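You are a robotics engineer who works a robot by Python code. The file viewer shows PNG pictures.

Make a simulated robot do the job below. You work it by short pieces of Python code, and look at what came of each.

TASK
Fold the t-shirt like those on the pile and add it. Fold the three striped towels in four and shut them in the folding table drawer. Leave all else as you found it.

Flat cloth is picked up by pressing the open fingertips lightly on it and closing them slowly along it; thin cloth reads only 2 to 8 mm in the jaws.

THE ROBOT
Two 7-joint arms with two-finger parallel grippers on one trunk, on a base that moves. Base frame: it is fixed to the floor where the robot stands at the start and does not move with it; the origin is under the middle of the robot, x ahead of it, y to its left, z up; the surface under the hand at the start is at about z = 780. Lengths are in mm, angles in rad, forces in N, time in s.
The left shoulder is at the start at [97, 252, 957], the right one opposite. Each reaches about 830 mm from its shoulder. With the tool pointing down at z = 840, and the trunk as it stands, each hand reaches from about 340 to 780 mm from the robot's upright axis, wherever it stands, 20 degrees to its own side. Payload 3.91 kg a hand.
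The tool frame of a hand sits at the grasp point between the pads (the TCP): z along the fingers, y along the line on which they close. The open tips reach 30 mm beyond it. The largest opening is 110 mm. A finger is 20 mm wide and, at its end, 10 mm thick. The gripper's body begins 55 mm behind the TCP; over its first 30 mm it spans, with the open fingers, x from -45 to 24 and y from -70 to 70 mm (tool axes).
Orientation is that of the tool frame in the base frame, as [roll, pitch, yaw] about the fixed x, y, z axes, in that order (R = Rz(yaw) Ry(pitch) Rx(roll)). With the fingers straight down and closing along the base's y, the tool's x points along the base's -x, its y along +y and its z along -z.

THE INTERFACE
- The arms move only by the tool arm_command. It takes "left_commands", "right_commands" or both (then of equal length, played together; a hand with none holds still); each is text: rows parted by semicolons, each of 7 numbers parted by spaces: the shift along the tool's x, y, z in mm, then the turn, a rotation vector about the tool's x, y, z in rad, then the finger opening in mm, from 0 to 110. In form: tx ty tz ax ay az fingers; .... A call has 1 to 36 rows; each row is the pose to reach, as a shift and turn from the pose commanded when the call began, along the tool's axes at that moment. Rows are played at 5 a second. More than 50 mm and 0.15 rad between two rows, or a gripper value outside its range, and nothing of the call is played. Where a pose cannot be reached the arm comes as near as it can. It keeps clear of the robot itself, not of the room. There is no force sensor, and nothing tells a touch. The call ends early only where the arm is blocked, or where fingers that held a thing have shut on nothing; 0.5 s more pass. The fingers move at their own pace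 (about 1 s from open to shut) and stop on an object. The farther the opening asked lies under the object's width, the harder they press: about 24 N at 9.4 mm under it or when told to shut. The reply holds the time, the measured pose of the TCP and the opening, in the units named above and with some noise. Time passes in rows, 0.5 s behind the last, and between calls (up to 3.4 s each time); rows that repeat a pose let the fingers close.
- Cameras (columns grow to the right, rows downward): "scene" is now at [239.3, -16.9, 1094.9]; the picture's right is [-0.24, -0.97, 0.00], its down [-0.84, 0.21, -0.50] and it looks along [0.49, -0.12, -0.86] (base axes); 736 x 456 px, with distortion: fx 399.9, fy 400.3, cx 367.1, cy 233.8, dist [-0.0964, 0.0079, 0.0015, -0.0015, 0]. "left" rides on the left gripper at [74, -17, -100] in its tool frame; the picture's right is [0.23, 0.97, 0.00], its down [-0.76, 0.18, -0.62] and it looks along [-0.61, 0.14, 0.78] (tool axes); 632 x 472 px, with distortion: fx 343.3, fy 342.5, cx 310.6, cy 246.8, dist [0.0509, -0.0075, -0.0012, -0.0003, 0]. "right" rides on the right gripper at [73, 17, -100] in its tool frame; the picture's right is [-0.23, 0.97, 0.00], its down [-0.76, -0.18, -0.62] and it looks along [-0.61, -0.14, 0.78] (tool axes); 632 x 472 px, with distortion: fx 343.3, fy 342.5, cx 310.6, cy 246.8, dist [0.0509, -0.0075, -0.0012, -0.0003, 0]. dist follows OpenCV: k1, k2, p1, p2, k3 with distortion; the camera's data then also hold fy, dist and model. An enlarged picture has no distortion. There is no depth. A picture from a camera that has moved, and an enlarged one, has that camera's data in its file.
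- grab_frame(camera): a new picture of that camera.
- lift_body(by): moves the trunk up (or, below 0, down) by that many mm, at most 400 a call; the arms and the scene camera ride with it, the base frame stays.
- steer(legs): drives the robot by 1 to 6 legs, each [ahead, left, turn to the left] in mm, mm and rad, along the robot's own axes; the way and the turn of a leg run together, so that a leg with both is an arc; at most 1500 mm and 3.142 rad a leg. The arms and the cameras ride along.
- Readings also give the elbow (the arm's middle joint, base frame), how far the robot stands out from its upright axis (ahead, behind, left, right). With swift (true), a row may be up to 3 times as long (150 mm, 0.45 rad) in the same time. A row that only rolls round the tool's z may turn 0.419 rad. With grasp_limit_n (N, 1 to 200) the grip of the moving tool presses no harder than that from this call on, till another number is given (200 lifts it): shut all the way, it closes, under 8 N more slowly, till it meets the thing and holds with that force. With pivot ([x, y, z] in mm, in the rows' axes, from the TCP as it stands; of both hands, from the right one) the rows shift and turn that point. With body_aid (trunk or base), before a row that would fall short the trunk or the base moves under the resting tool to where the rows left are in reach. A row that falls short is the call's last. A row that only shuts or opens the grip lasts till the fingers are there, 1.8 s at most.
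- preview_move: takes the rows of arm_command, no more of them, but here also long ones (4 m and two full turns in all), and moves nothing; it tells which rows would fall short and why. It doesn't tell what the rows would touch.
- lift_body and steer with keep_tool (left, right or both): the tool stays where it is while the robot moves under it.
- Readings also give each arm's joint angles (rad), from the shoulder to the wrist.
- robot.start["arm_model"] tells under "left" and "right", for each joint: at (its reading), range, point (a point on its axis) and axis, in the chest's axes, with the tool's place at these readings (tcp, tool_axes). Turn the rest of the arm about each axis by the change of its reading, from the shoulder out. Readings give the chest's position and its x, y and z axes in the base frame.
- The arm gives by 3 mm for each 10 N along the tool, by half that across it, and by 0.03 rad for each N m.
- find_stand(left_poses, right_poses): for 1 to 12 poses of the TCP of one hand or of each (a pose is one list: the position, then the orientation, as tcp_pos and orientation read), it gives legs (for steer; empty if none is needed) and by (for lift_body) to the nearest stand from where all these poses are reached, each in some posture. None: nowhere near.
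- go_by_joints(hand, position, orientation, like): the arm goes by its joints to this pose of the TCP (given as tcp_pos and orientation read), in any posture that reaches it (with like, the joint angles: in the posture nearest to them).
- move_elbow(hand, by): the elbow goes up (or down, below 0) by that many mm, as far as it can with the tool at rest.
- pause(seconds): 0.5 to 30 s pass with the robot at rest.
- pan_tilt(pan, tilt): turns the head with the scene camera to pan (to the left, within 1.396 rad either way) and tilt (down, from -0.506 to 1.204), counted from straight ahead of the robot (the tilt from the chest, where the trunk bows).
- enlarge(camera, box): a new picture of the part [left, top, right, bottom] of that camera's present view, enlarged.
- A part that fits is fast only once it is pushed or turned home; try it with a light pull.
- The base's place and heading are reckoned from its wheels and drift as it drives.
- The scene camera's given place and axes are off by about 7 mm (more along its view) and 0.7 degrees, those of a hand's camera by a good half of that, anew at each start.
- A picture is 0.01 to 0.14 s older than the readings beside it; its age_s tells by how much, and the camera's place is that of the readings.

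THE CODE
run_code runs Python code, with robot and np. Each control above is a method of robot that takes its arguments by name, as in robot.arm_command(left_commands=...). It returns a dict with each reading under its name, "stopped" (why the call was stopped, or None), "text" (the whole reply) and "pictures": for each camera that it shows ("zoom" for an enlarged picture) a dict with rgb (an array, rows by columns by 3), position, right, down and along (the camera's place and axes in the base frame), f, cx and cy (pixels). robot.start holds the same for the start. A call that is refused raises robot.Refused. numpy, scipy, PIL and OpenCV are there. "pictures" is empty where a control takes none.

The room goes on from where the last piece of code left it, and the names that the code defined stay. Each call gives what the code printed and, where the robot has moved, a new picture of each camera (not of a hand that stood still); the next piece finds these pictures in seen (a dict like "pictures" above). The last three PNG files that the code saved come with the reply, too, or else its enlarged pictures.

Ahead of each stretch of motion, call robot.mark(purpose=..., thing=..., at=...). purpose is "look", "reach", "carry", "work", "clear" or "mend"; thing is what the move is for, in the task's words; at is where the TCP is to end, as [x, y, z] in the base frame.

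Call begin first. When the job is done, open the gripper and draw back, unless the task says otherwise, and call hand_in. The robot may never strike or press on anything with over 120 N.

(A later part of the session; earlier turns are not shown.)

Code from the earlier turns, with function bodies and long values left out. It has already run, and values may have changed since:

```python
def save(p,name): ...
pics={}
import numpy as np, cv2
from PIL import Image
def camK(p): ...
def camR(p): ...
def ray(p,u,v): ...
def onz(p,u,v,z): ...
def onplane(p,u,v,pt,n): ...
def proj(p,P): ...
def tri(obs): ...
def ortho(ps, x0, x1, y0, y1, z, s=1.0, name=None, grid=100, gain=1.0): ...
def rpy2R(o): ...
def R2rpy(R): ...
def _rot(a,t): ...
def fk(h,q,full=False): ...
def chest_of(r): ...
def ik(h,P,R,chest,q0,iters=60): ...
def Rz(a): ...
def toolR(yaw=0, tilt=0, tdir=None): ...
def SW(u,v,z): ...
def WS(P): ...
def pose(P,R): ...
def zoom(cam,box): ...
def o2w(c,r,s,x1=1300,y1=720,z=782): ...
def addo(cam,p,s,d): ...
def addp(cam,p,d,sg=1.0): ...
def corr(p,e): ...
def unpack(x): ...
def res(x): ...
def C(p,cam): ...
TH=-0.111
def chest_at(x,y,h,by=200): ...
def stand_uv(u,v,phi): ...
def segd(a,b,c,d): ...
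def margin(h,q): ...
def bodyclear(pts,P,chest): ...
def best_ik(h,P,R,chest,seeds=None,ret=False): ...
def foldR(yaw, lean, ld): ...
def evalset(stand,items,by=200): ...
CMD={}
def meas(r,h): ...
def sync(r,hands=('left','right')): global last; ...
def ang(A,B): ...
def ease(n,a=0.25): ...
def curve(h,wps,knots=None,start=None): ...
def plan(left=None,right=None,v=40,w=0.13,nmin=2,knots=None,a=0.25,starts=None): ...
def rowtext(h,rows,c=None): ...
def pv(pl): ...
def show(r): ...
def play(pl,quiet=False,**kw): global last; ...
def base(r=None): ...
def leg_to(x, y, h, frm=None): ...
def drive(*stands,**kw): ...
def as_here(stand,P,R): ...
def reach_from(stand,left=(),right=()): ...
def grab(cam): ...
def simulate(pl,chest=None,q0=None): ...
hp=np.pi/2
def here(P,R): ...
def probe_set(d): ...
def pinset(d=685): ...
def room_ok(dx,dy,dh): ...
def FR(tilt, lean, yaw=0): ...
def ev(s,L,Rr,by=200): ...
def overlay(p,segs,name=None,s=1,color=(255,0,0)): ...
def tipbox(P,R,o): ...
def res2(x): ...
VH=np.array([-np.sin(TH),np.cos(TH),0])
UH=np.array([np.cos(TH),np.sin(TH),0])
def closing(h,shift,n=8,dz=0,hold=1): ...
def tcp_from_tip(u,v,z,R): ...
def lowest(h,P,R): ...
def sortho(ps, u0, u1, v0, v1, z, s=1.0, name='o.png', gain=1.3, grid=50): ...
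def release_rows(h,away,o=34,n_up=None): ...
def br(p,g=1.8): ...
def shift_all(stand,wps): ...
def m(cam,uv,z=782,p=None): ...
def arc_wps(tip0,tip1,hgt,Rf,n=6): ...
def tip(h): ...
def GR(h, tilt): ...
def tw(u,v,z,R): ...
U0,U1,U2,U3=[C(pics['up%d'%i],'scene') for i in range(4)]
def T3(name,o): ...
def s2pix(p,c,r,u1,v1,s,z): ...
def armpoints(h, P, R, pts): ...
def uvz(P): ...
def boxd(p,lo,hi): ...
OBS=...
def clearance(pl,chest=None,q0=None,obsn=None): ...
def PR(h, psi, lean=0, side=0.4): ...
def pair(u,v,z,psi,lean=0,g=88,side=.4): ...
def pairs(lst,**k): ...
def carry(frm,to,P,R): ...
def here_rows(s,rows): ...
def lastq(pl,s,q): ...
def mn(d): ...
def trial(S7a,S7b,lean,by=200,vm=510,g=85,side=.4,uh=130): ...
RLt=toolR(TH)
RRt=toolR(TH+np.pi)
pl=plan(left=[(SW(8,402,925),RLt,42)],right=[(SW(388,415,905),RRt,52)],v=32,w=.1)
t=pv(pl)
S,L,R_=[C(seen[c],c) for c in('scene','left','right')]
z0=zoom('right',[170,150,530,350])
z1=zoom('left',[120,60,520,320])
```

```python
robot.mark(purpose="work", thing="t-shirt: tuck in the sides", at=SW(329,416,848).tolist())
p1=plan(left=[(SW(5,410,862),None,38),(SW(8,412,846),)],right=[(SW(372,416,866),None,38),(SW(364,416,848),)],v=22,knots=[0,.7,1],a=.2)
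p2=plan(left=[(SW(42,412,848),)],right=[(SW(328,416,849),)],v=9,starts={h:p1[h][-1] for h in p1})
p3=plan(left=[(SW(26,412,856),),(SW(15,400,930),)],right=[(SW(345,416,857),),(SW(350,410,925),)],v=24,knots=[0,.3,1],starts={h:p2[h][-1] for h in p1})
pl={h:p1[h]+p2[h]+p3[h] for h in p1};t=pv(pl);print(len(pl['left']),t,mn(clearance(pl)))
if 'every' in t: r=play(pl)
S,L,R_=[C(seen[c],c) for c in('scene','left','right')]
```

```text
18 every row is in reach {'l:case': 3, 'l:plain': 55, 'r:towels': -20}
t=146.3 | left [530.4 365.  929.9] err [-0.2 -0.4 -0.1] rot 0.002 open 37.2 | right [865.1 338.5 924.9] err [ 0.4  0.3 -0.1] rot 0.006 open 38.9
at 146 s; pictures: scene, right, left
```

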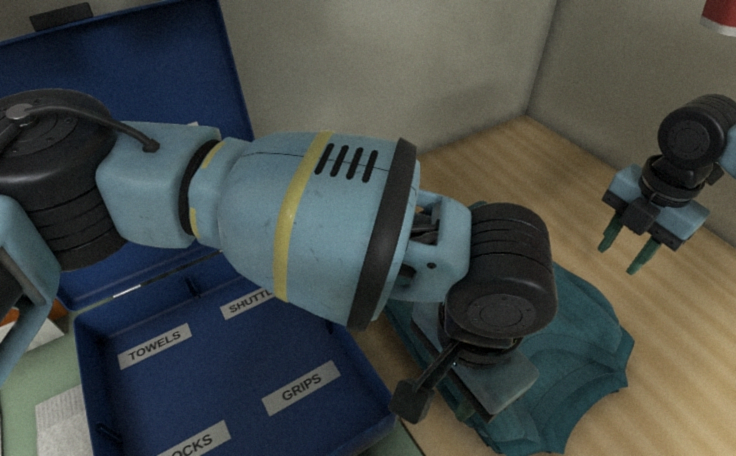

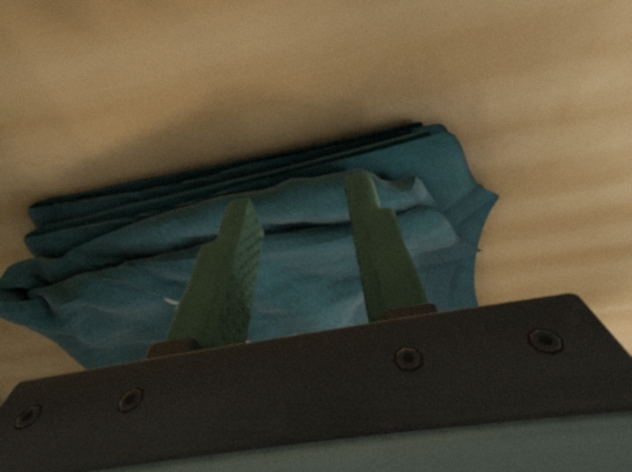

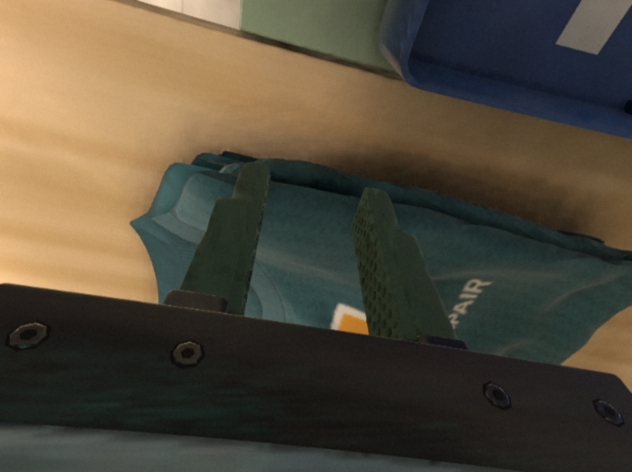

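```python
OBS['pile']=([25,285,779],[345,655,862])
def TR(h,psi,tau,side=0): return PR(h,psi,tau,side)
def tp(u,v,z,psi,tau,g=106,side=0): return pair(u,v,z,psi,tau,g,side)
def tps(lst,**kk): return pairs(lst,**{**dict(g=106,side=0),**kk})
def chain(segs,verbose=True,obsn=None):
    # segs: list of (stand, waypoints dict or None); None = ride along to that stand
    cur={h:list(CMD[h]) for h in CMD};s0=base();q=None;allp={h:[] for h in CMD};lens=[]
    for s,W in segs:
        if np.abs(np.array(s)-s0).max()>1e-6: cur={h:[*carry(s0,s,*cur[h][:2]),cur[h][2]] for h in cur};s0=np.array(s)
        if W is None: continue
        pl=plan(**W,v=48,w=.145,starts=cur,a=0)
        c=mn(clearance(pl,chest_at(*s),q,obsn));q=lastq(pl,s,q)
        if verbose: print('  n',len(pl['left']),{k:v for k,v in c.items() if v<60},'elb',[uvz(ik(h,*pl[h][-1][:2],chest_at(*s),q[h])[3][3]).round() for h in pl])
        for h in pl: allp[h]+=here_rows(s,pl[h]);cur[h]=pl[h][-1]
        lens.append(len(allp['left']))
    n=len(allp['left']);print('  rows',lens,'scale',round(min(n,36)/n,2));
    try: print('  ',pv(allp))
    except robot.Refused as e: print('  refused',e)
    return allp
Gr=stand_uv(-290,150,.28)
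pre=tps([(300,349,1150,0,2.45)]);gr=tps([(352,349,1240,0,2.5)]);pull=tps([(300,349,1270,0,1.8),(240,349,1300,0,1.0)])
_=chain([(Gr,pre),(Gr,gr),(Gr,pull)])
```

```text
n 18 {'l:towels': 58, 'l:plain': 46, 'r:towels': 26} elb [array([ -16.,  573., 1205.]), array([ 157.,  -56., 1059.])]
  n 3 {'l:towels': -22, 'l:plain': 45, 'r:towels': -22} elb [array([ -15.,  556., 1237.]), array([ 168.,  -58., 1108.])]
  n 11 {'l:towels': -18, 'l:plain': -45, 'r:towels': -18, 'r:ik': 59} elb [array([-187.,  639., 1364.]), array([  89.,  133., 1085.])]
  rows [18, 21, 32] scale 1.0
   every row is in reach
at 147 s; pictures: scene
```

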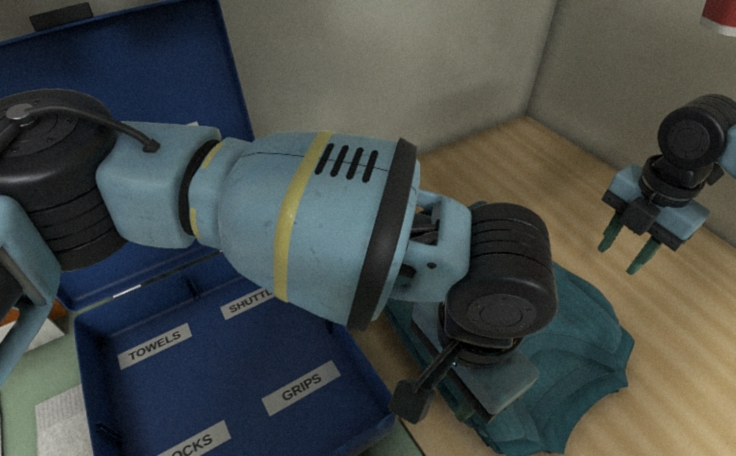

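```python
def room_uv(u,v,dh):
    b=base();P=SW(u,v,0)[:2];d=Rz(-b[2])[:2,:2]@(P-b[:2]);d=np.round(d/75)*75
    w=b[:2]+Rz(b[2])[:2,:2]@d
    return WS(w).round(),round(b[2]+dh-TH,2),room_ok(d[0],d[1],dh)
for u,v,dh in((-280,70,-.5236),(-600,70,-.5236),(-680,70,-1.0472),(-680,-100,-1.0472),(-350,-230,-.2618),(-350,-470,-.2618),(-350,-700,-.2618),(-380,-780,-.2618),(-640,-240,-1.0472),(-750,-240,-1.0472)):
    print(room_uv(u,v,dh))
Gr=stand_uv(-280,75,.3)
pull=tps([(335,349,1255,0,2.3),(285,349,1295,0,1.75)])
v0=50
for Ly in (stand_uv(-360,v0-280,.7),stand_uv(-340,v0-250,.8),stand_uv(-380,v0-230,.55)):
  for sd in (0,):
    print(WS(Ly[:2]),Ly[2]-TH)
    hang=tps([(70,150,1290,1.1,1.0),(86,v0-15,1225,hp,.4)],side=sd);ph1=tps([(86,v0+235,960,hp,.55)],side=sd);ph2=tps([(86,v0+25,805,hp,.75)],side=sd)
    _=chain([(Gr,pre),(Gr,gr),(Gr,pull),(Ly,hang),(Ly,ph1),(Ly,ph2)])
```

```text
(array([-292.,   85.]), np.float64(0.47), 'ok')
(array([-563.,   82.]), np.float64(0.47), 'ok')
(array([-666.,   59.]), np.float64(-0.05), 'ok')
(array([-685., -107.]), np.float64(-0.05), 'ok')
(array([-330., -248.]), np.float64(0.73), 'ok')
(array([-389., -478.]), np.float64(0.73), 'ok')
(array([-345., -685.]), np.float64(0.73), 'ok')
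(array([-386., -748.]), np.float64(0.73), 'ok')
(array([-663., -211.]), np.float64(-0.05), 'ok')
(array([-767., -233.]), np.float64(-0.05), 'ok')
[-360. -230.] 0.7
  n 18 {'l:towels': 58, 'r:towels': 22} elb [array([ -40.,  541., 1199.]), array([ 162.,  -52., 1072.])]
  n 3 {'l:towels': -22, 'r:towels': -22} elb [array([ -32.,  520., 1229.]), array([ 171.,  -56., 1121.])]
  n 6 {'l:towels': -18, 'l:plain': 12, 'r:towels': -18} elb [array([-196.,  590., 1340.]), array([ 166.,  -35., 1163.])]
  n 14 {'r:towels': 42} elb [array([-273.,  121., 1387.]), array([ 155., -266., 1210.])]
  n 8 {'r:towels': 42, 'r:ik': 11} elb [array([-293.,  257., 1262.]), array([   7.,  -91., 1159.])]
  n 6 {} elb [array([-164.,  120., 1157.]), array([  84., -170., 1052.])]
  rows [18, 21, 27, 41, 49, 55] scale 0.65
   right hand would fall short: row 32 (row 32: the arm is stretched; short by 29.0 mm and 0.017 rad; another posture of the arm reaches the last pose; with body_aid the robot looks for a place from which the rows are in reach)
[-340. -200.] 0.8
  n 18 {'l:towels': 58, 'r:towels': 22} elb [array([ -40.,  541., 1199.]), array([ 162.,  -52., 1072.])]
  n 3 {'l:towels': -22, 'r:towels': -22} elb [array([ -32.,  520., 1229.]), array([ 171.,  -56., 1121.])]
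  n 6 {'l:towels': -18, 'l:plain': 12, 'r:towels': -18} elb [array([-196.,  590., 1340.]), array([ 166.,  -35., 1163.])]
  n 13 {'r:towels': 42} elb [array([-270.,  126., 1389.]), array([ 205., -264., 1205.])]
  n 8 {'r:towels': 41} elb [array([-288.,  266., 1268.]), array([ 139., -128., 1088.])]
  n 6 {} elb [array([-166.,  134., 1140.]), array([ 171., -382.,  991.])]
  rows [18, 21, 27, 40, 48, 54] scale 0.67
   left hand would fall short: row 24, 25, 26, 27 (row 24: the arm would meet the robot's body; short by 27.0 mm and 0.122 rad; another posture of the arm reaches the last pose; with body_aid the robot looks for a place from which the rows are in reach)
[-380. -180.] 0.55
  n 18 {'l:towels': 58, 'r:towels': 22} elb [array([ -40.,  541., 1199.]), array([ 162.,  -52., 1072.])]
  n 3 {'l:towels': -22, 'r:towels': -22} elb [array([ -32.,  520., 1229.]), array([ 171.,  -56., 1121.])]
  n 6 {'l:towels': -18, 'l:plain': 12, 'r:towels': -18} elb [array([-196.,  590., 1340.]), array([ 166.,  -35., 1163.])]
  n 15 {'r:towels': 41} elb [array([-239.,  162., 1382.]), array([ 114., -259., 1213.])]
  n 8 {'r:towels': 41, 'r:ik': 21} elb [array([-268.,  317., 1259.]), array([  21., -112., 1127.])]
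  n 6 {} elb [array([-137.,  149., 1144.]), array([  75., -360.,  958.])]
  rows [18, 21, 27, 42, 50, 56] scale 0.64
   left hand would fall short: row 25, 26, 27 (row 25: the arm would meet the robot's body; short by 47.0 mm and 0.227 rad; another posture of the arm reaches the last pose; with body_aid the robot looks for a place from which the rows are in reach)
right hand would fall short: row 32 (row 32: the arm is stretched; short by 46.0 mm and 0.017 rad; another posture of the arm reaches the last pose; with body_aid the robot looks for a place from which the rows are in reach)
at 147 s; pictures: scene
```

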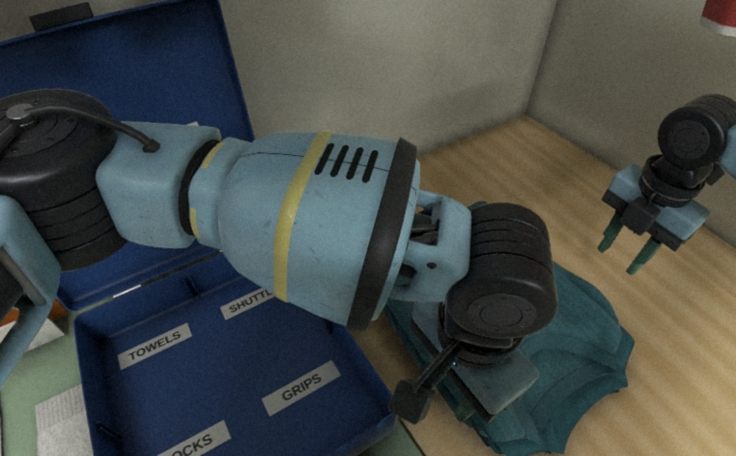

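```python
robot.mark(purpose="reach", thing="red striped towel: lower corners", at=SW(285,455,1125).tolist())
r=drive(Gr)
pre=tps([(305,349,1150,0,2.45)])
pl=plan(**{h:[(*pre[h][0],50)] for h in pre},v=42,w=.14,a=.15)
t=pv(pl);print(len(pl['left']),t,mn(clearance(pl)))
if 'every' in t:
    r=play(pl);print(uvz(np.array(r['left_elbow'])),uvz(np.array(r['right_elbow'])),r['left_joint angles'],r['right_joint angles'])
    last=robot.pan_tilt(pan=0.2,tilt=0.25)
```

```text
base [205.5, 70.4, 0.21] wanted [201.431, 75.055, 0.189] None []
21 every row is in reach {'l:towels': 55, 'l:plain': 77, 'l:pile': 60, 'r:towels': 12, 'r:pile': 67}
t=153.7 | left [ 805.6  388.5 1126.7] err [-0.3 -1.5 -0.2] rot 0.001 open 49.3 | right [ 781.5  178.2 1127.5] err [-0.9 -1.1  0.6] rot 0.003 open 51.0 
[ -64.1  563.2 1157.1] [ 156.3  -60.7 1040.9] [2.053, 0.529, -2.234, 1.471, -1.094, -1.585, 1.124] [1.641, 0.119, -1.637, 1.396, -1.206, -1.738, 0.054]
at 155 s; pictures: scene, right, left
```

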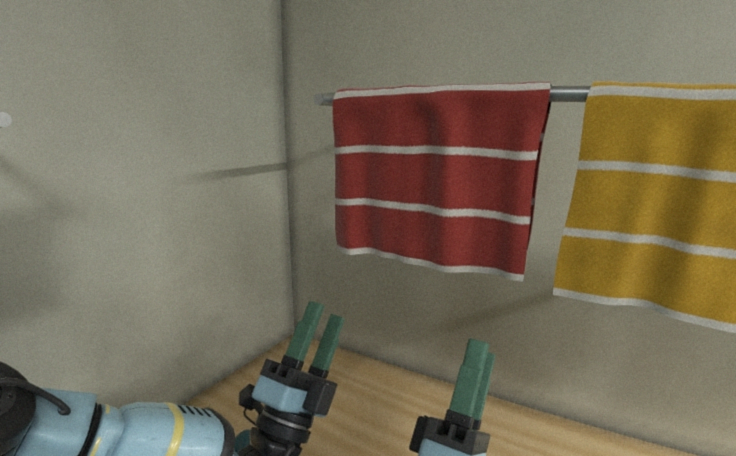

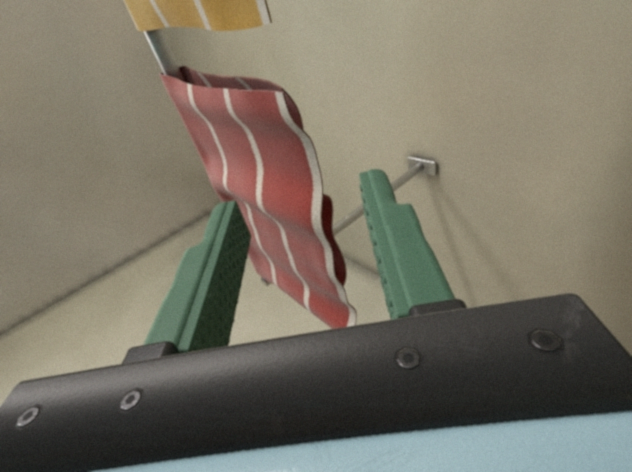

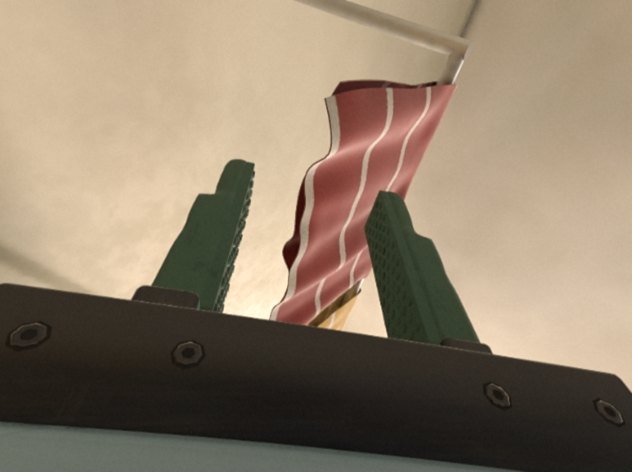

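```python
S,L,R_=[C(seen[c],c) for c in('scene','left','right')]
T3('front R',[(S,523,280),(R_,279,91),(L,271,320)]);T3('front L',[(S,337,252),(L,326,98)])
T3('top R',[(S,550,86),(R_,163,74)]);T3('top L',[(S,335,93),(L,455,85)])
T3('stripe R',[(S,529,221),(R_,226,89)]);T3('stripe R2',[(S,537,156),(R_,189,85)])
T3('back L',[(L,339,82),(C(pics['l2'],'scene'),590,150)])
zs=[zoom('left',[280,50,460,185]),zoom('right',[200,50,380,185])]
Image.fromarray(np.hstack([z['rgb'] for z in zs])).save('z0.png');pics['rz']=zs
```

```text
front R [364.7 224. ] 1231 [17.6, 6.3, 18.9]
front L [353.1 471.2] 1212 [2.2, 2.2]
top R [359.1 211.2] 1426 [2.6, 2.6]
top L [352.3 470.2] 1427 [2.7, 2.7]
stripe R [353.1 217. ] 1286 [0.3, 0.3]
stripe R2 [353.9 216.8] 1356 [1.7, 1.7]
back L [360.8 480.7] 1244 [6.3, 6.3]
at 155 s; pictures: z0.png
```

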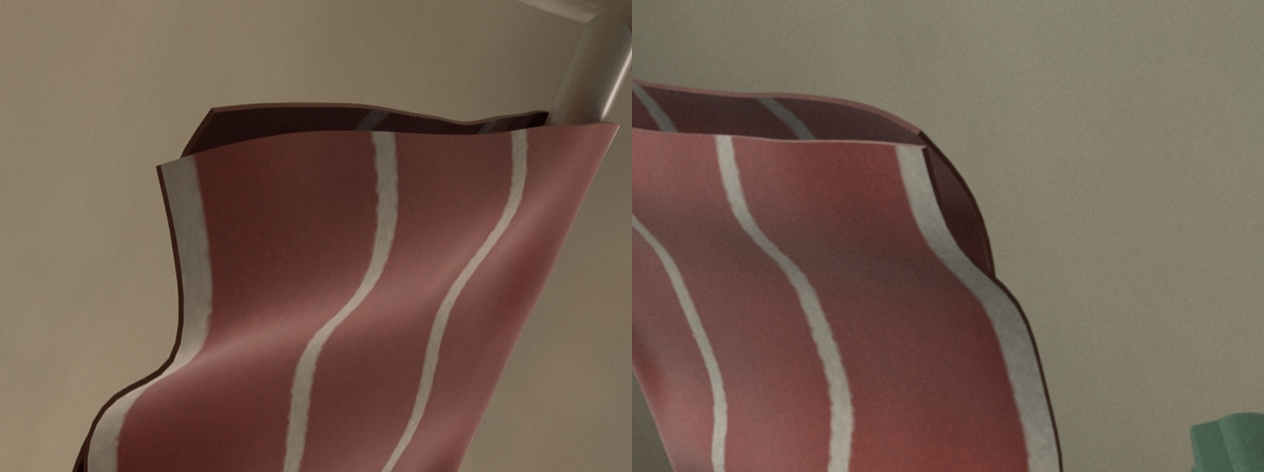

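```python
ZL,ZR=C(zs[0],'left'),C(zs[1],'right')
fR=T3('front R',[(S,523,280),(ZR,294,148)]);fL=T3('front L',[(S,337,252),(ZL,157,165)])
T3('front R old',[(U3,379,320),(ZR,294,148)]);bR=T3('back R',[(U3,387,291),(ZR,287,132)])
for z in(1232,1240): print('back L',z,WS(onz(ZL,213,109,z)),'back R mid',WS(onz(ZR,345,200,z)),WS(onz(ZR,361,270,z)))
print('front edge R',[WS(onz(ZR,*uv,fR[2])) for uv in((305,205),(330,250),(375,290),(405,370))])
print('front edge L',[WS(onz(ZL,*uv,fL[2])) for uv in((170,230),(177,300),(165,367),(100,415))])
```

```text
front R [355.1 216.3] 1218 [0.2, 0.2]
front L [353.6 471.3] 1211 [1.9, 1.9]
front R old [351.7 220.1] 1217 [5.1, 5.1]
back R [365.8 222.2] 1238 [3.7, 3.7]
back L 1232 [357.8 479.1] back R mid [372.1 232.4] [371.7 245.7]
back L 1240 [362.8 477.3] back R mid [377.5 235.2] [377.1 249. ]
front edge R [array([354.3, 225.1]), array([356.8, 233.9]), array([364. , 244.2]), array([366.3, 261. ])]
front edge L [array([346.8, 464.9]), array([342.1, 455.2]), array([340.8, 444. ]), array([351.1, 430. ])]
at 155 s; pictures: none, as the robot has not moved
```

```python
def rail_grasp(pL,pR,tau=2.6,o=36,depth=18):
    W={}
    for h,p in(('left',pL),('right',pR)):
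        R=GR(h,tau);W[h]=[(tcp_from_tip(p[0]-3,p[1],p[2]-24,R),R,o),(tcp_from_tip(p[0]+1,p[1],p[2]+depth,R),R,o)]
    return W
W=rail_grasp((342,450,1213),(358,238,1217))
robot.mark(purpose="reach", thing="red striped towel: lower corners", at=W['left'][-1][0].tolist())
pl=plan(**W,v=18,w=.08,knots=[0,.55,1]);t=pv(pl);print(len(pl['left']),t)
if 'every' in t: r=play(pl)
```

```text
10 every row is in reach
t=157.4 | left [ 846.1  378.8 1204.9] err [-0.7 -1.6 -0.4] rot 0.003 open 36.4 | right [ 838.6  166.5 1210. ] err [-0.6 -1.5  0.7] rot 0.004 open 35.0
at 157 s; pictures: scene, right, left
```

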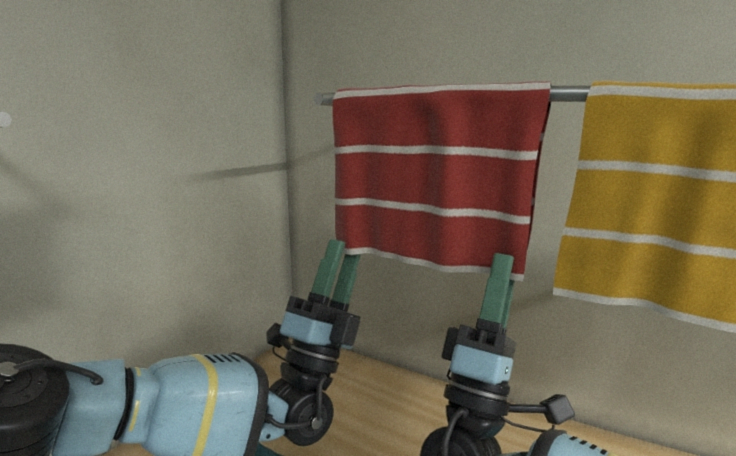

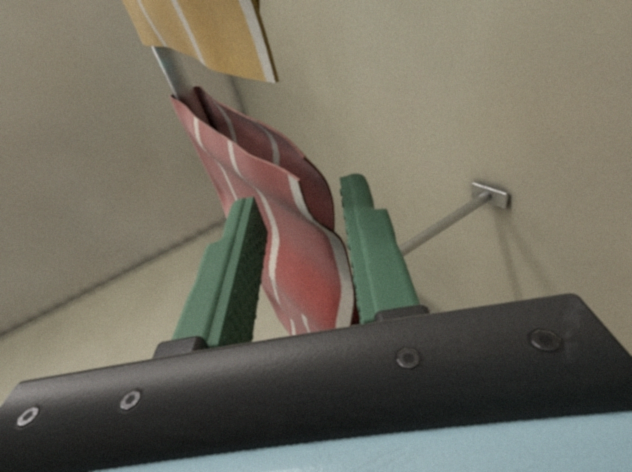

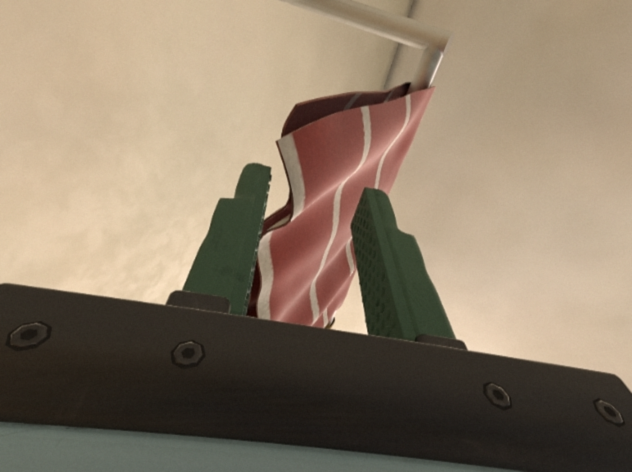

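```python
robot.mark(purpose="work", thing="red striped towel: take it off the rail", at=SW(270,450,1280).tolist())
r=play({h:[[CMD[h][0],CMD[h][1],18],[CMD[h][0],CMD[h][1],0],[CMD[h][0],CMD[h][1],0]] for h in CMD})
if min(r['left_opening'],r['right_opening'])>0.6:
    pl=plan(**tps([(325,344,1250,0,2.35),(285,344,1290,0,1.85)]),v=25,w=.11);t=pv(pl);print(len(pl['left']),t,mn(clearance(pl)))
    if 'every' in t: r=play(pl);print(uvz(np.array(r['left_elbow'])),uvz(np.array(r['right_elbow'])))
```

```text
t=158.7 | left [ 846.1  378.9 1205. ] err [-0.7 -1.5 -0.3] rot 0.003 open 1.9 | right [ 838.6  166.5 1210. ] err [-0.6 -1.5  0.7] rot 0.003 open 2.0 
9 every row is in reach {'l:towels': -19, 'l:plain': -7, 'r:towels': -22}
t=161.9 | left [ 776.1  388.  1281.9] err [ 0.3 -0.4  0.2] rot 0.004 open 1.9 | right [ 751.3  176.4 1282. ] err [-1.  -1.3  0.3] rot 0.005 open 2.0 
[-181.9  617.2 1277.1] [ 166.2  -32.3 1109.8]
at 162 s; pictures: scene, right, left
```

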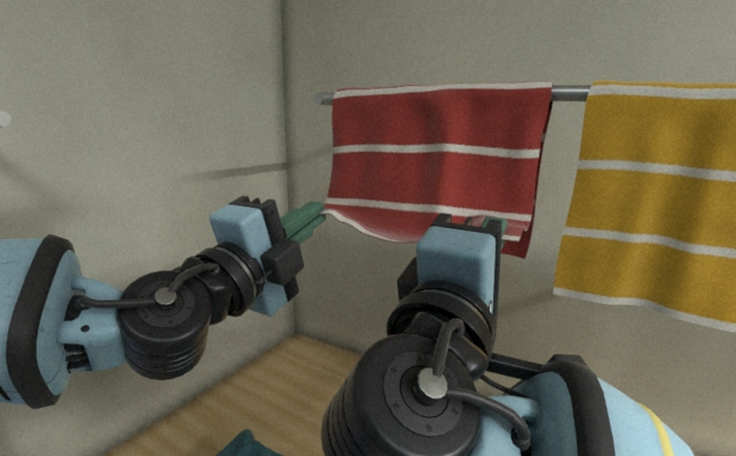

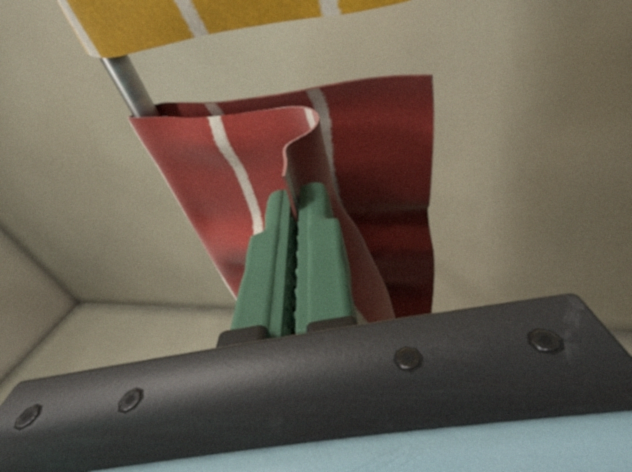

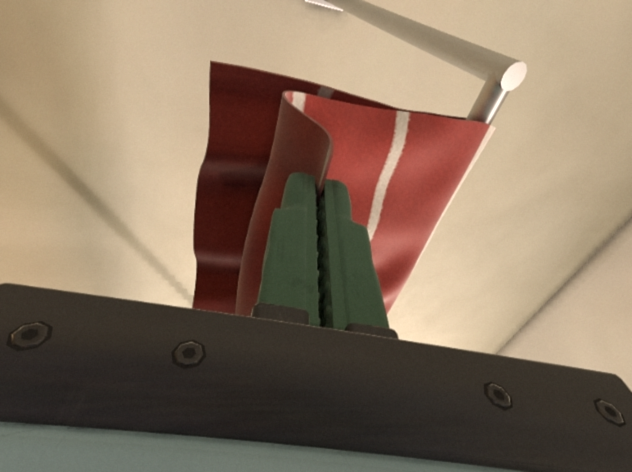

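```python
r=robot.move_elbow(hand='left',by=-90);last=r;print(uvz(np.array(r['left_elbow'])),r['stopped'])
b=base();t=b[:2]-UH[:2]*305-VH[:2]*15
r=drive((t[0],t[1],b[2]))
last=robot.pan_tilt(pan=0.1,tilt=0.55)
print([uvz(tip(h)) for h in CMD],[last[h+'_opening'] for h in CMD])
```

```text
[-170.7  634.6 1187. ] None
base [-99.9, 89.1, 0.209] wanted [-99.485, 88.978, 0.21] None []
[array([ -20.9,  435. , 1290. ]), array([ -21.6,  221.8, 1290.1])] [1.9, 2.0]
at 167 s; pictures: scene, right, left
```

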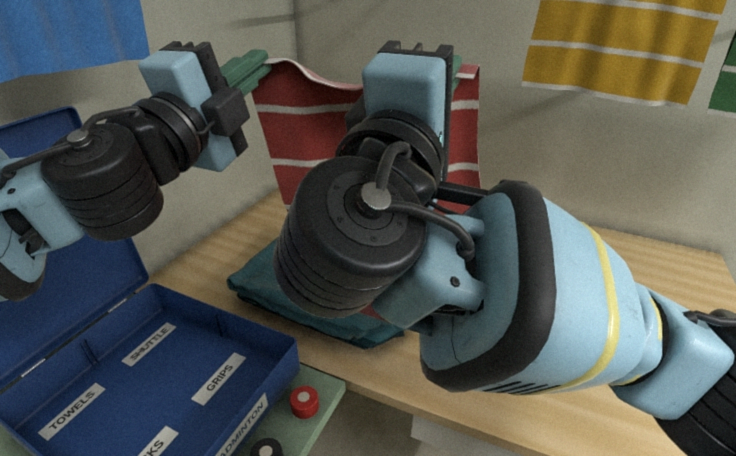

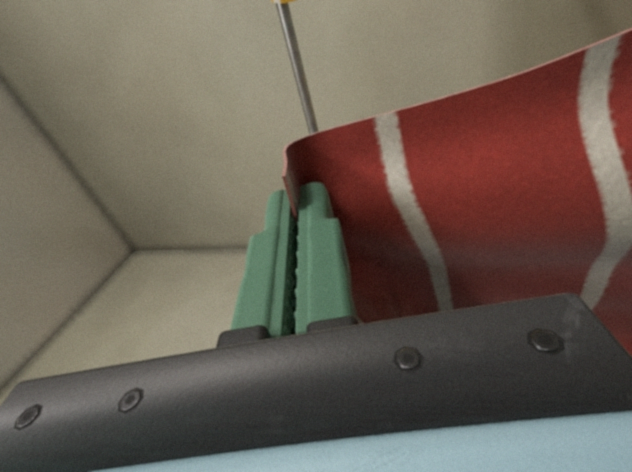

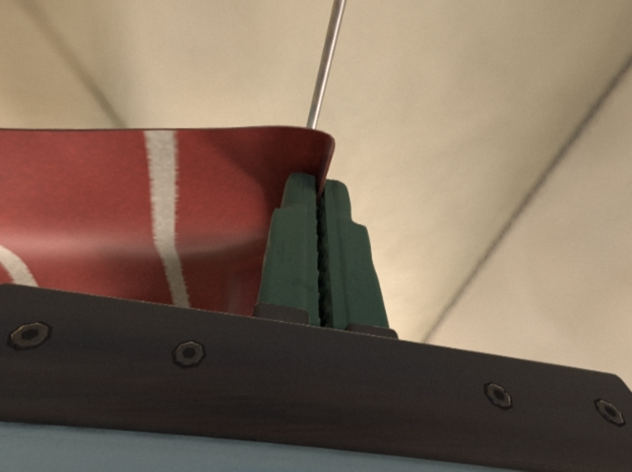

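```python
def zlay(v0,uc=82,g=110,l0=.25):
    hang=tps([(70,v0+60,1275,1.15,.9),(uc,v0-25,1230,hp,l0)],g=g);ph1=tps([(uc,v0+235,960,hp,.55)],g=g);ph2=tps([(uc,v0+20,805,hp,.75)],g=g)
    return hang,ph1,ph2
v0=45
for Ly in (stand_uv(-345,v0-280,.8),stand_uv(-345,v0-265,.9),stand_uv(-360,v0-275,.9)):
    print(WS(Ly[:2]),Ly[2]-TH)
    hang,ph1,ph2=zlay(v0)
    _=chain([(Ly,hang),(Ly,ph1),(Ly,ph2)])
```

```text
[-345. -235.] 0.8
  n 15 {'r:towels': 42} elb [array([-270.,  137., 1357.]), array([ 183., -277., 1253.])]
  n 8 {'r:towels': 41} elb [array([-312.,  260., 1224.]), array([ 112., -132., 1120.])]
  n 6 {} elb [array([-187.,  132., 1119.]), array([ 184., -389., 1019.])]
  rows [15, 23, 29] scale 1.0
   every row is in reach
[-345. -220.] 0.9
  n 15 {'r:towels': 42} elb [array([-277.,  123., 1352.]), array([ 204., -275., 1251.])]
  n 8 {'r:towels': 41} elb [array([-316.,  250., 1221.]), array([ 163., -141., 1116.])]
  n 6 {} elb [array([-207.,  126., 1104.]), array([ 204., -382., 1050.])]
  rows [15, 23, 29] scale 1.0
   left hand would fall short: row 29 (row 29: the arm would meet the robot's body; short by 45.0 mm and 0.035 rad; another posture of the arm reaches the last pose; with body_aid the robot looks for a place from which the rows are in reach)
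[-360. -230.] 0.9
  n 15 {'r:towels': 42} elb [array([-285.,  107., 1346.]), array([ 187., -276., 1252.])]
  n 8 {'r:towels': 41} elb [array([-321.,  234., 1215.]), array([ 138., -138., 1118.])]
  n 6 {} elb [array([-222.,  115., 1099.]), array([ 189., -383., 1046.])]
  rows [15, 23, 29] scale 1.0
   left hand would fall short: row 14, 15, 28 (row 14: the arm would meet the robot's body; short by 7.0 mm and 0.052 rad; another posture of the arm reaches the last pose; with body_aid the robot looks for a place from which the rows are in reach)
at 171 s; pictures: scene
```

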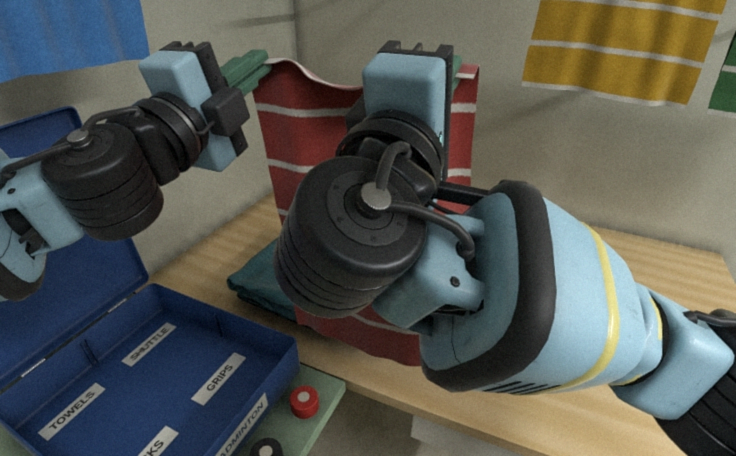

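```python
Ly=stand_uv(-347,v0-286,.8)
robot.mark(purpose="carry", thing="red striped towel to the table", at=SW(-28,v0-25,1270).tolist())
r=drive(Ly)
pl=plan(**tps([(70,v0+60,1280,1.2,.9),(82,v0-30,1245,hp,.25)],g=110),v=26,w=.1,a=.35);t=pv(pl);print(len(pl['left']),t,mn(clearance(pl)))
if 'every' in t:
    r=play(pl);print(uvz(np.array(r['left_elbow'])),uvz(np.array(r['right_elbow'])))
    last=robot.pan_tilt(pan=-0.15,tilt=0.8)
```

```text
base [97.3, -230.6, 0.684] wanted [99.839, -231.579, 0.689] None []
27 every row is in reach {'r:towels': 42}
t=181.4 | left [ 444.9  -20.7 1274.3] err [ 0.5 -0.8  0.2] rot 0.004 open 1.9 | right [ 663.4  -44.8 1273.9] err [ 0.3 -0.6 -0.2] rot 0.005 open 2.0 
[-276.5  121.6 1373. ] [ 169.  -291.5 1280.1]
at 183 s; pictures: scene, right, left
```

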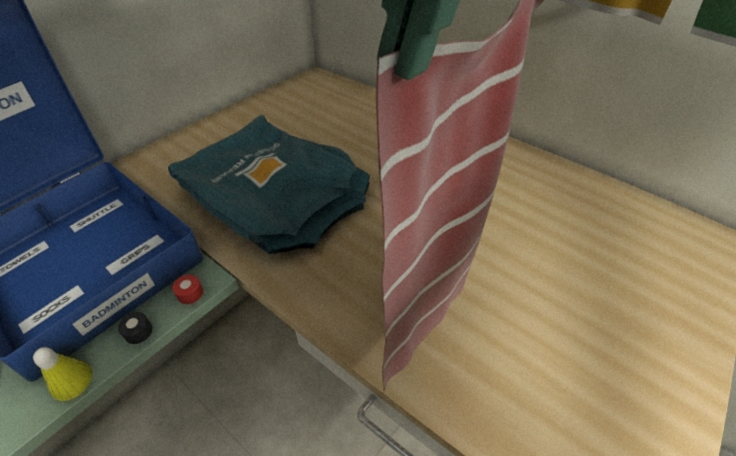

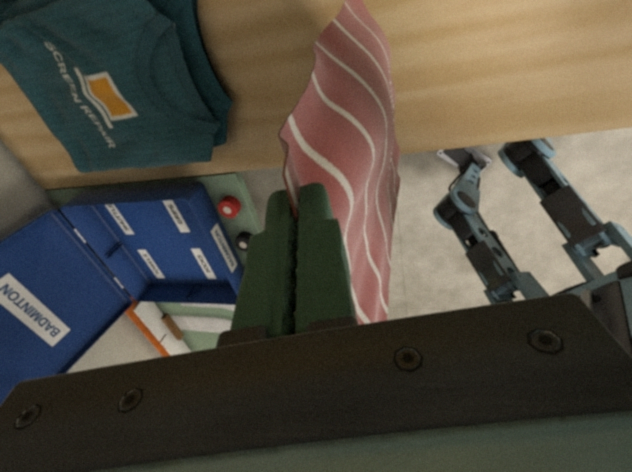

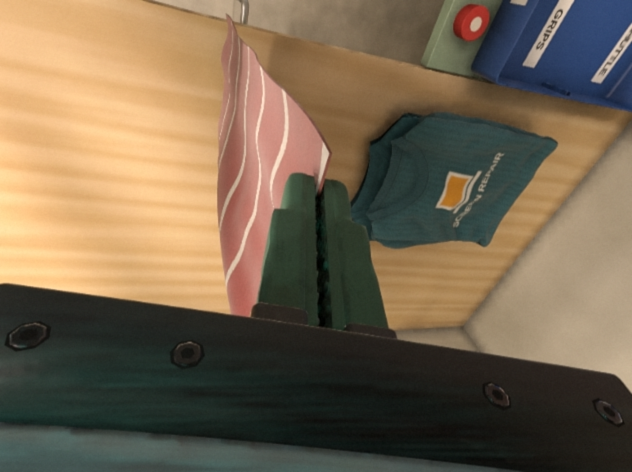

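```python
S,L,R_=[C(seen[c],c) for c in('scene','left','right')]
T3('near bottom',[(S,384,390),(L,228,14)]);T3('far bottom',[(S,464,288),(R_,349,-2)])
print('edge L',m('left',(150,2),779),m('left',(420,65),779),'S',m('scene',(250,294),779),m('scene',(455,455),779),'R',m('right',(400,152),779),m('right',(631,128),779))
print('right edge',m('scene',(735,235),779),m('scene',(718,455),779))
print('pile collar',m('scene',(313,244),800),m('scene',(362,207),800))
```

```text
near bottom [-31.4  10.9] 836 [1.2, 1.2]
far bottom [222.4  44.7] 778 [19.8, 19.8]
edge L [-16.2 -79.5] [-18.7 335. ] S [-19.8 303.6] [ -23.5 -101.7] R [-11.5  11.2] [ -18.1 -302.7]
right edge [ 709.8 -380.3] [ 187.  -401.4]
pile collar [119.8 285.8] [255.2 280.5]
at 183 s; pictures: none, as the robot has not moved
```

```python
uc=75
robot.mark(purpose="work", thing="red striped towel: fold in half", at=SW(uc-110,v0+222,1000).tolist())
pl=plan(**tps([(uc,v0-3,1192,hp,.27),(uc,v0+35,1157,hp,.3),(uc,v0+222,975,hp,.5)],g=110),v=24,w=.1,a=.3);t=pv(pl);print(len(pl['left']),t,mn(clearance(pl)))
if 'every' in t:
    r=play(pl)
    sortho([grab('scene')],-120,330,-100,400,781,1.6,gain=1.2)
```

```text
20 every row is in reach {'r:towels': 42}
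t=187.7 | left [ 465.1  222.7 1001.2] err [ 0.5 -1.7 -0.1] rot 0.003 open 1.9 | right [ 683.1  199.2 1000.8] err [-0.1 -0.9 -0.5] rot 0.004 open 2.0
at 188 s; pictures: scene, right, left, o.png
```

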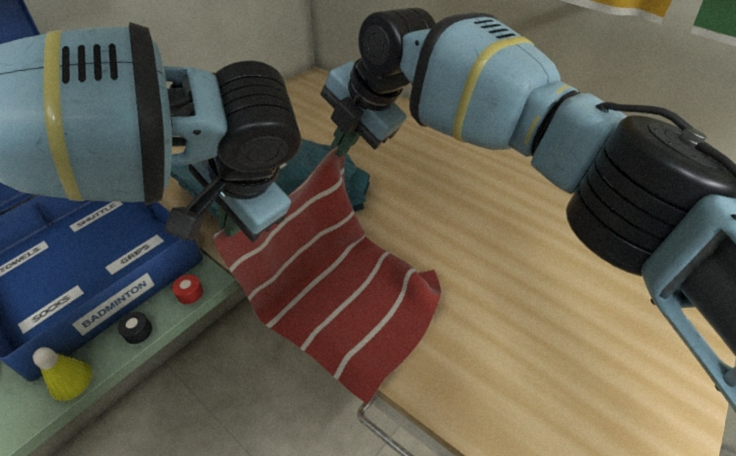

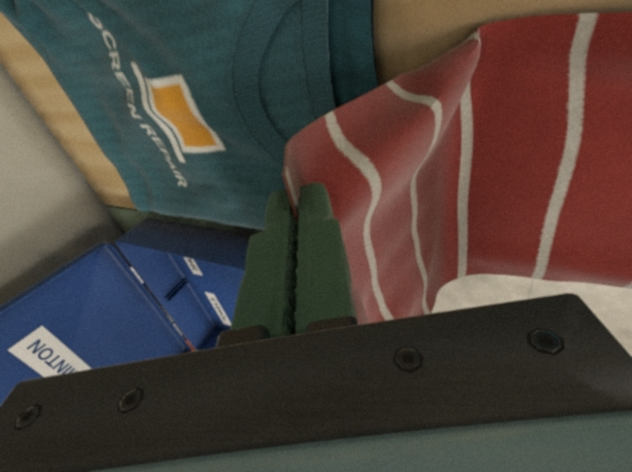

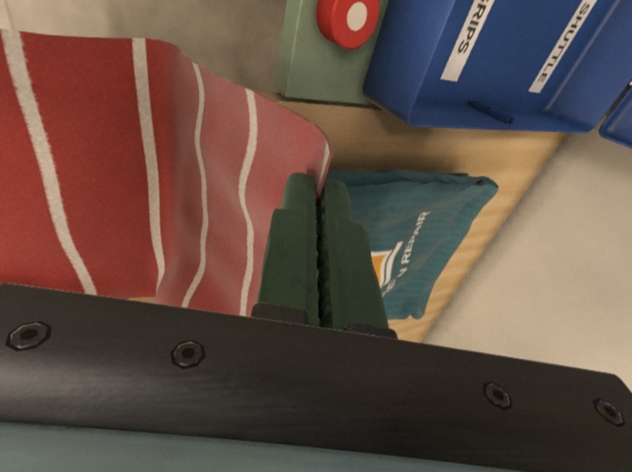

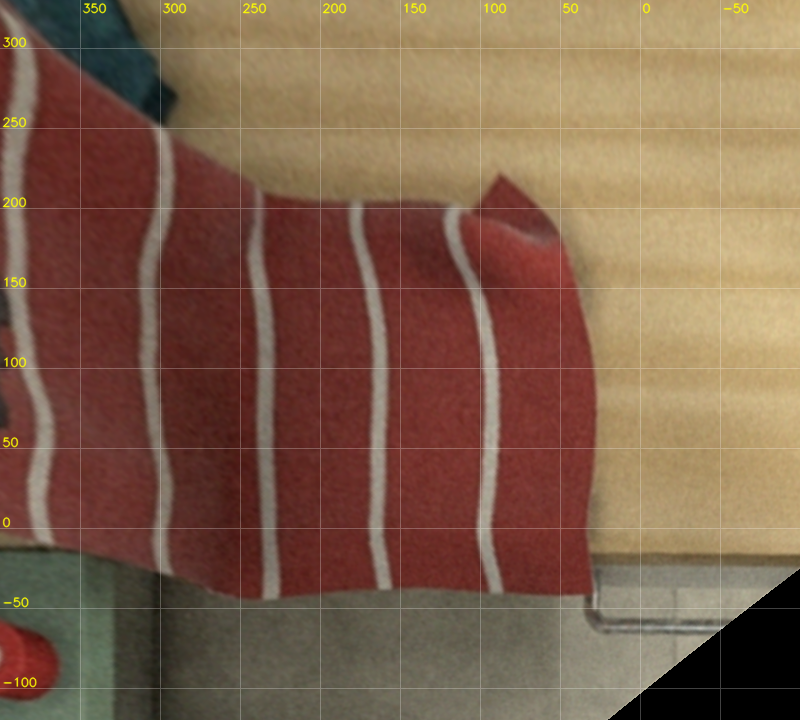

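```python
uc=73
for vs,l0 in((-45,.2),(-45,.0),(-30,.1),(-45,-.15)):
    up=plan(**tps([(uc,140,1100,hp,.3),(uc,vs+25,1222,hp,l0+.05),(uc,vs,1215,hp,l0)],g=110),v=28,w=.1,a=.35)
    print(vs,l0,len(up['left']),pv(up))
```

```text
-45 0.2 22 every row is in reach
-45 0.0 22 every row is in reach
-30 0.1 21 every row is in reach
-45 -0.15 22 every row is in reach
at 188 s; pictures: scene
```

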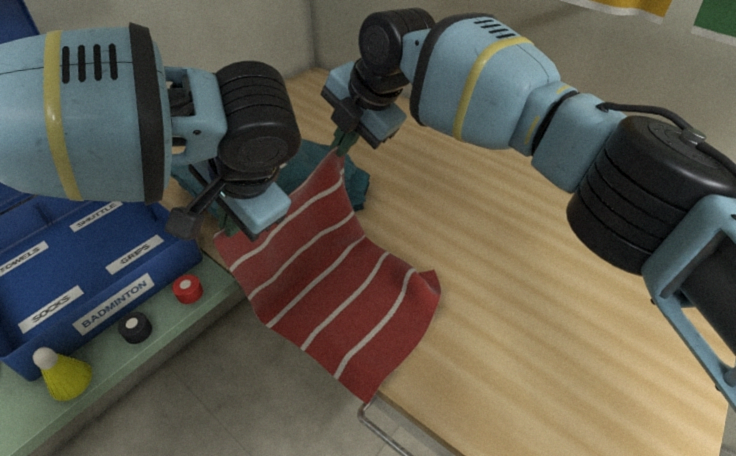

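```python
robot.mark(purpose="mend", thing="red striped towel: free the tucked corner", at=SW(uc-110,-45,1245).tolist())
up=plan(**tps([(uc,140,1100,hp,.3),(uc,-20,1222,hp,.15),(uc,-50,1212,hp,.1)],g=111),v=26,w=.1,a=.35)
r=play(up)
S,L,R_=[grab(c) for c in('scene','left','right')]
```

```text
t=193.0 | left [ 428.2  -80.8 1242.3] err [ 0.4 -1.8  0.4] rot 0.003 open 1.9 | right [ 648.9 -104.8 1241.2] err [ 0.5 -1.2 -0.7] rot 0.006 open 2.0
at 193 s; pictures: scene, right, left
```

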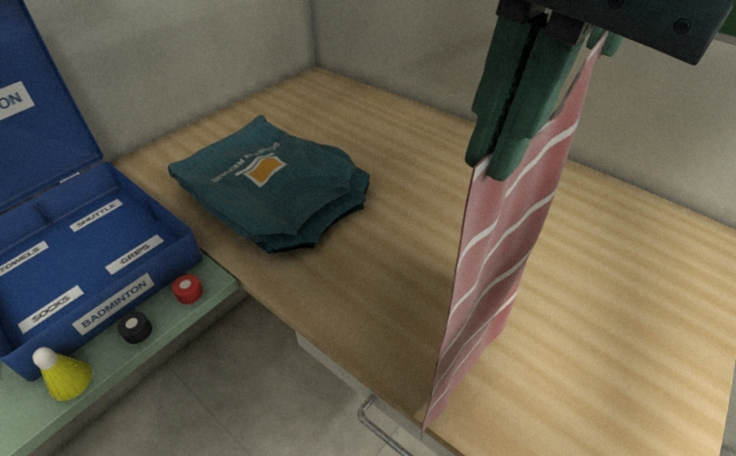

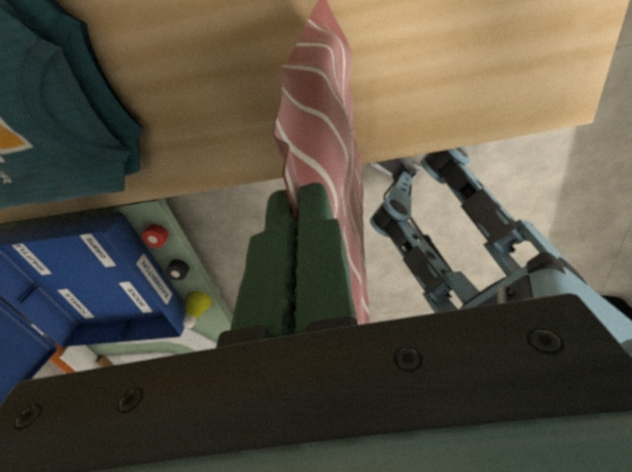

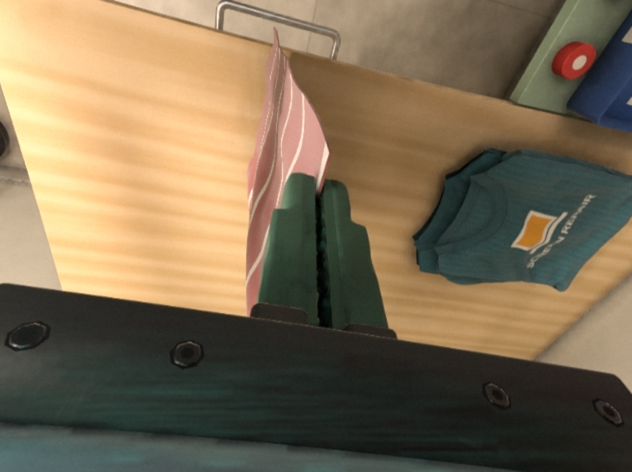

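```python
robot.mark(purpose="work", thing="red striped towel: fold in half", at=SW(uc-110,262,1000).tolist())
def brush(v0,uc,zt=1188,g=111,l0=.1):
    return tps([(uc,v0-62,zt-5,hp,l0+.02),(uc,v0-22,zt-16,hp,l0+.06),(uc,v0+35,zt-40,hp,l0+.13),(uc,v0+225,975,hp,.5)],g=g)
pl=plan(**brush(37,uc),v=22,w=.1,a=.3);t=pv(pl);print(len(pl['left']),t)
if 'every' in t:
    r=play(pl)
    sortho([grab('scene')],-120,330,-100,400,781,1.6,gain=1.2)
```

```text
24 every row is in reach
t=198.8 | left [ 461.6  218.6 1002.1] err [ 0.5 -1.2  0.8] rot 0.004 open 1.9 | right [ 682.1  194.7 1000.9] err [ 0.4 -0.5 -0.4] rot 0.006 open 2.0
at 199 s; pictures: scene, right, left, o.png
```

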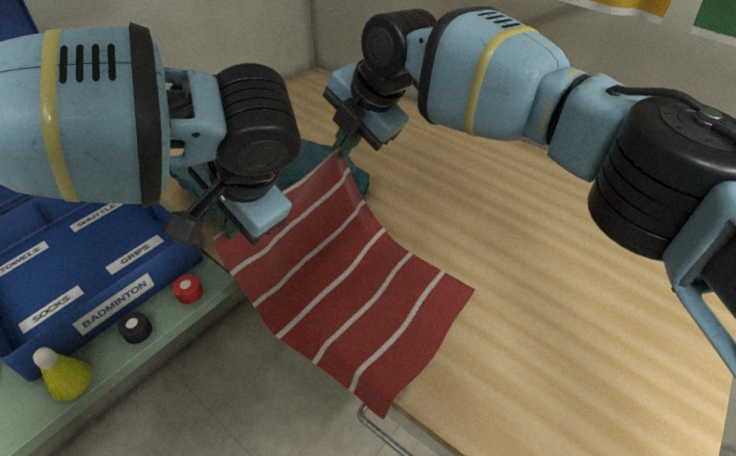

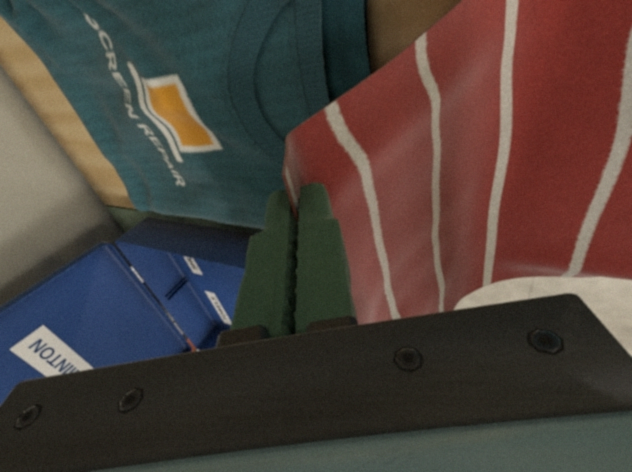

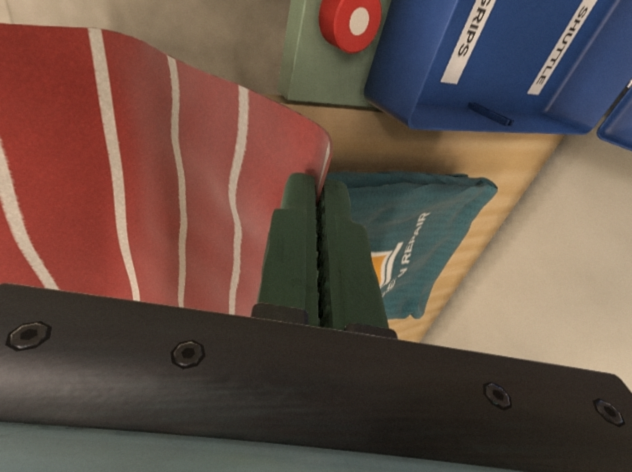

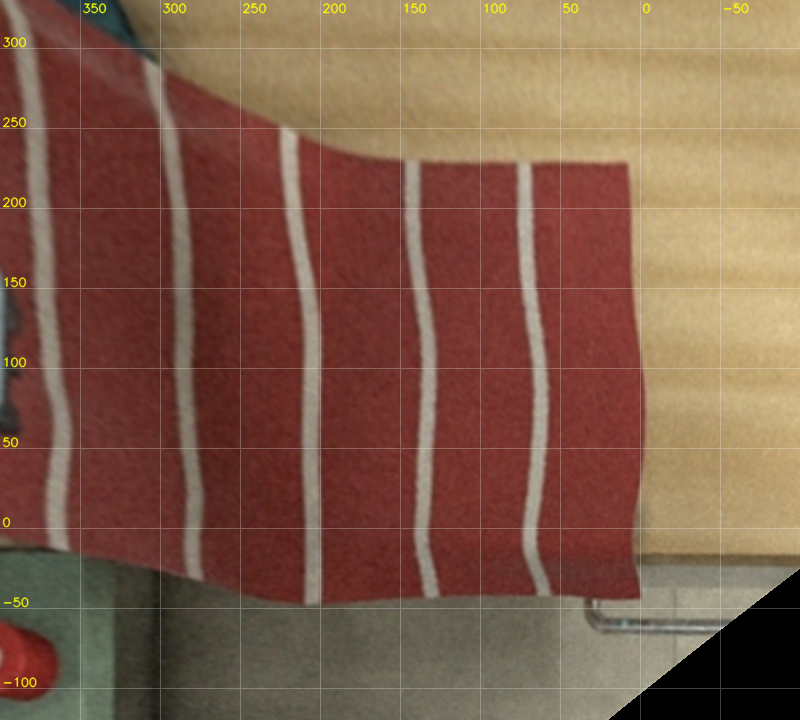

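```python
S,L,R_=[C(seen[c],c) for c in('scene','left','right')]
zl=zoom('left',[270,110,390,200]);zr=zoom('right',[240,120,360,210])
Image.fromarray(np.hstack([br(zl,1.4),br(zr,1.6)])).save('z0.png')
print([uvz(tip(h)) for h in CMD])
T3('near held corner',[(S,216,236),(L,329,148)])
print('edges: L',m('left',(0,24),781),m('left',(90,28),781),'R',m('right',(466,0),781),m('right',(631,276),781),'stripe',m('right',(513,5),781),m('right',(628,140),781),m('left',(50,285),781))
```

```text
[array([-38., 262., 975.]), array([184., 262., 975.])]
near held corner [-55.5 266.4] 970 [1.0, 1.0]
edges: L [-39.2 157.1] [-45.5 201. ] R [218.3 232.1] [-4.5 95.8] stripe [210.2 204.7] [118.4 127.7] [171.8 141.9]
at 199 s; pictures: z0.png
```

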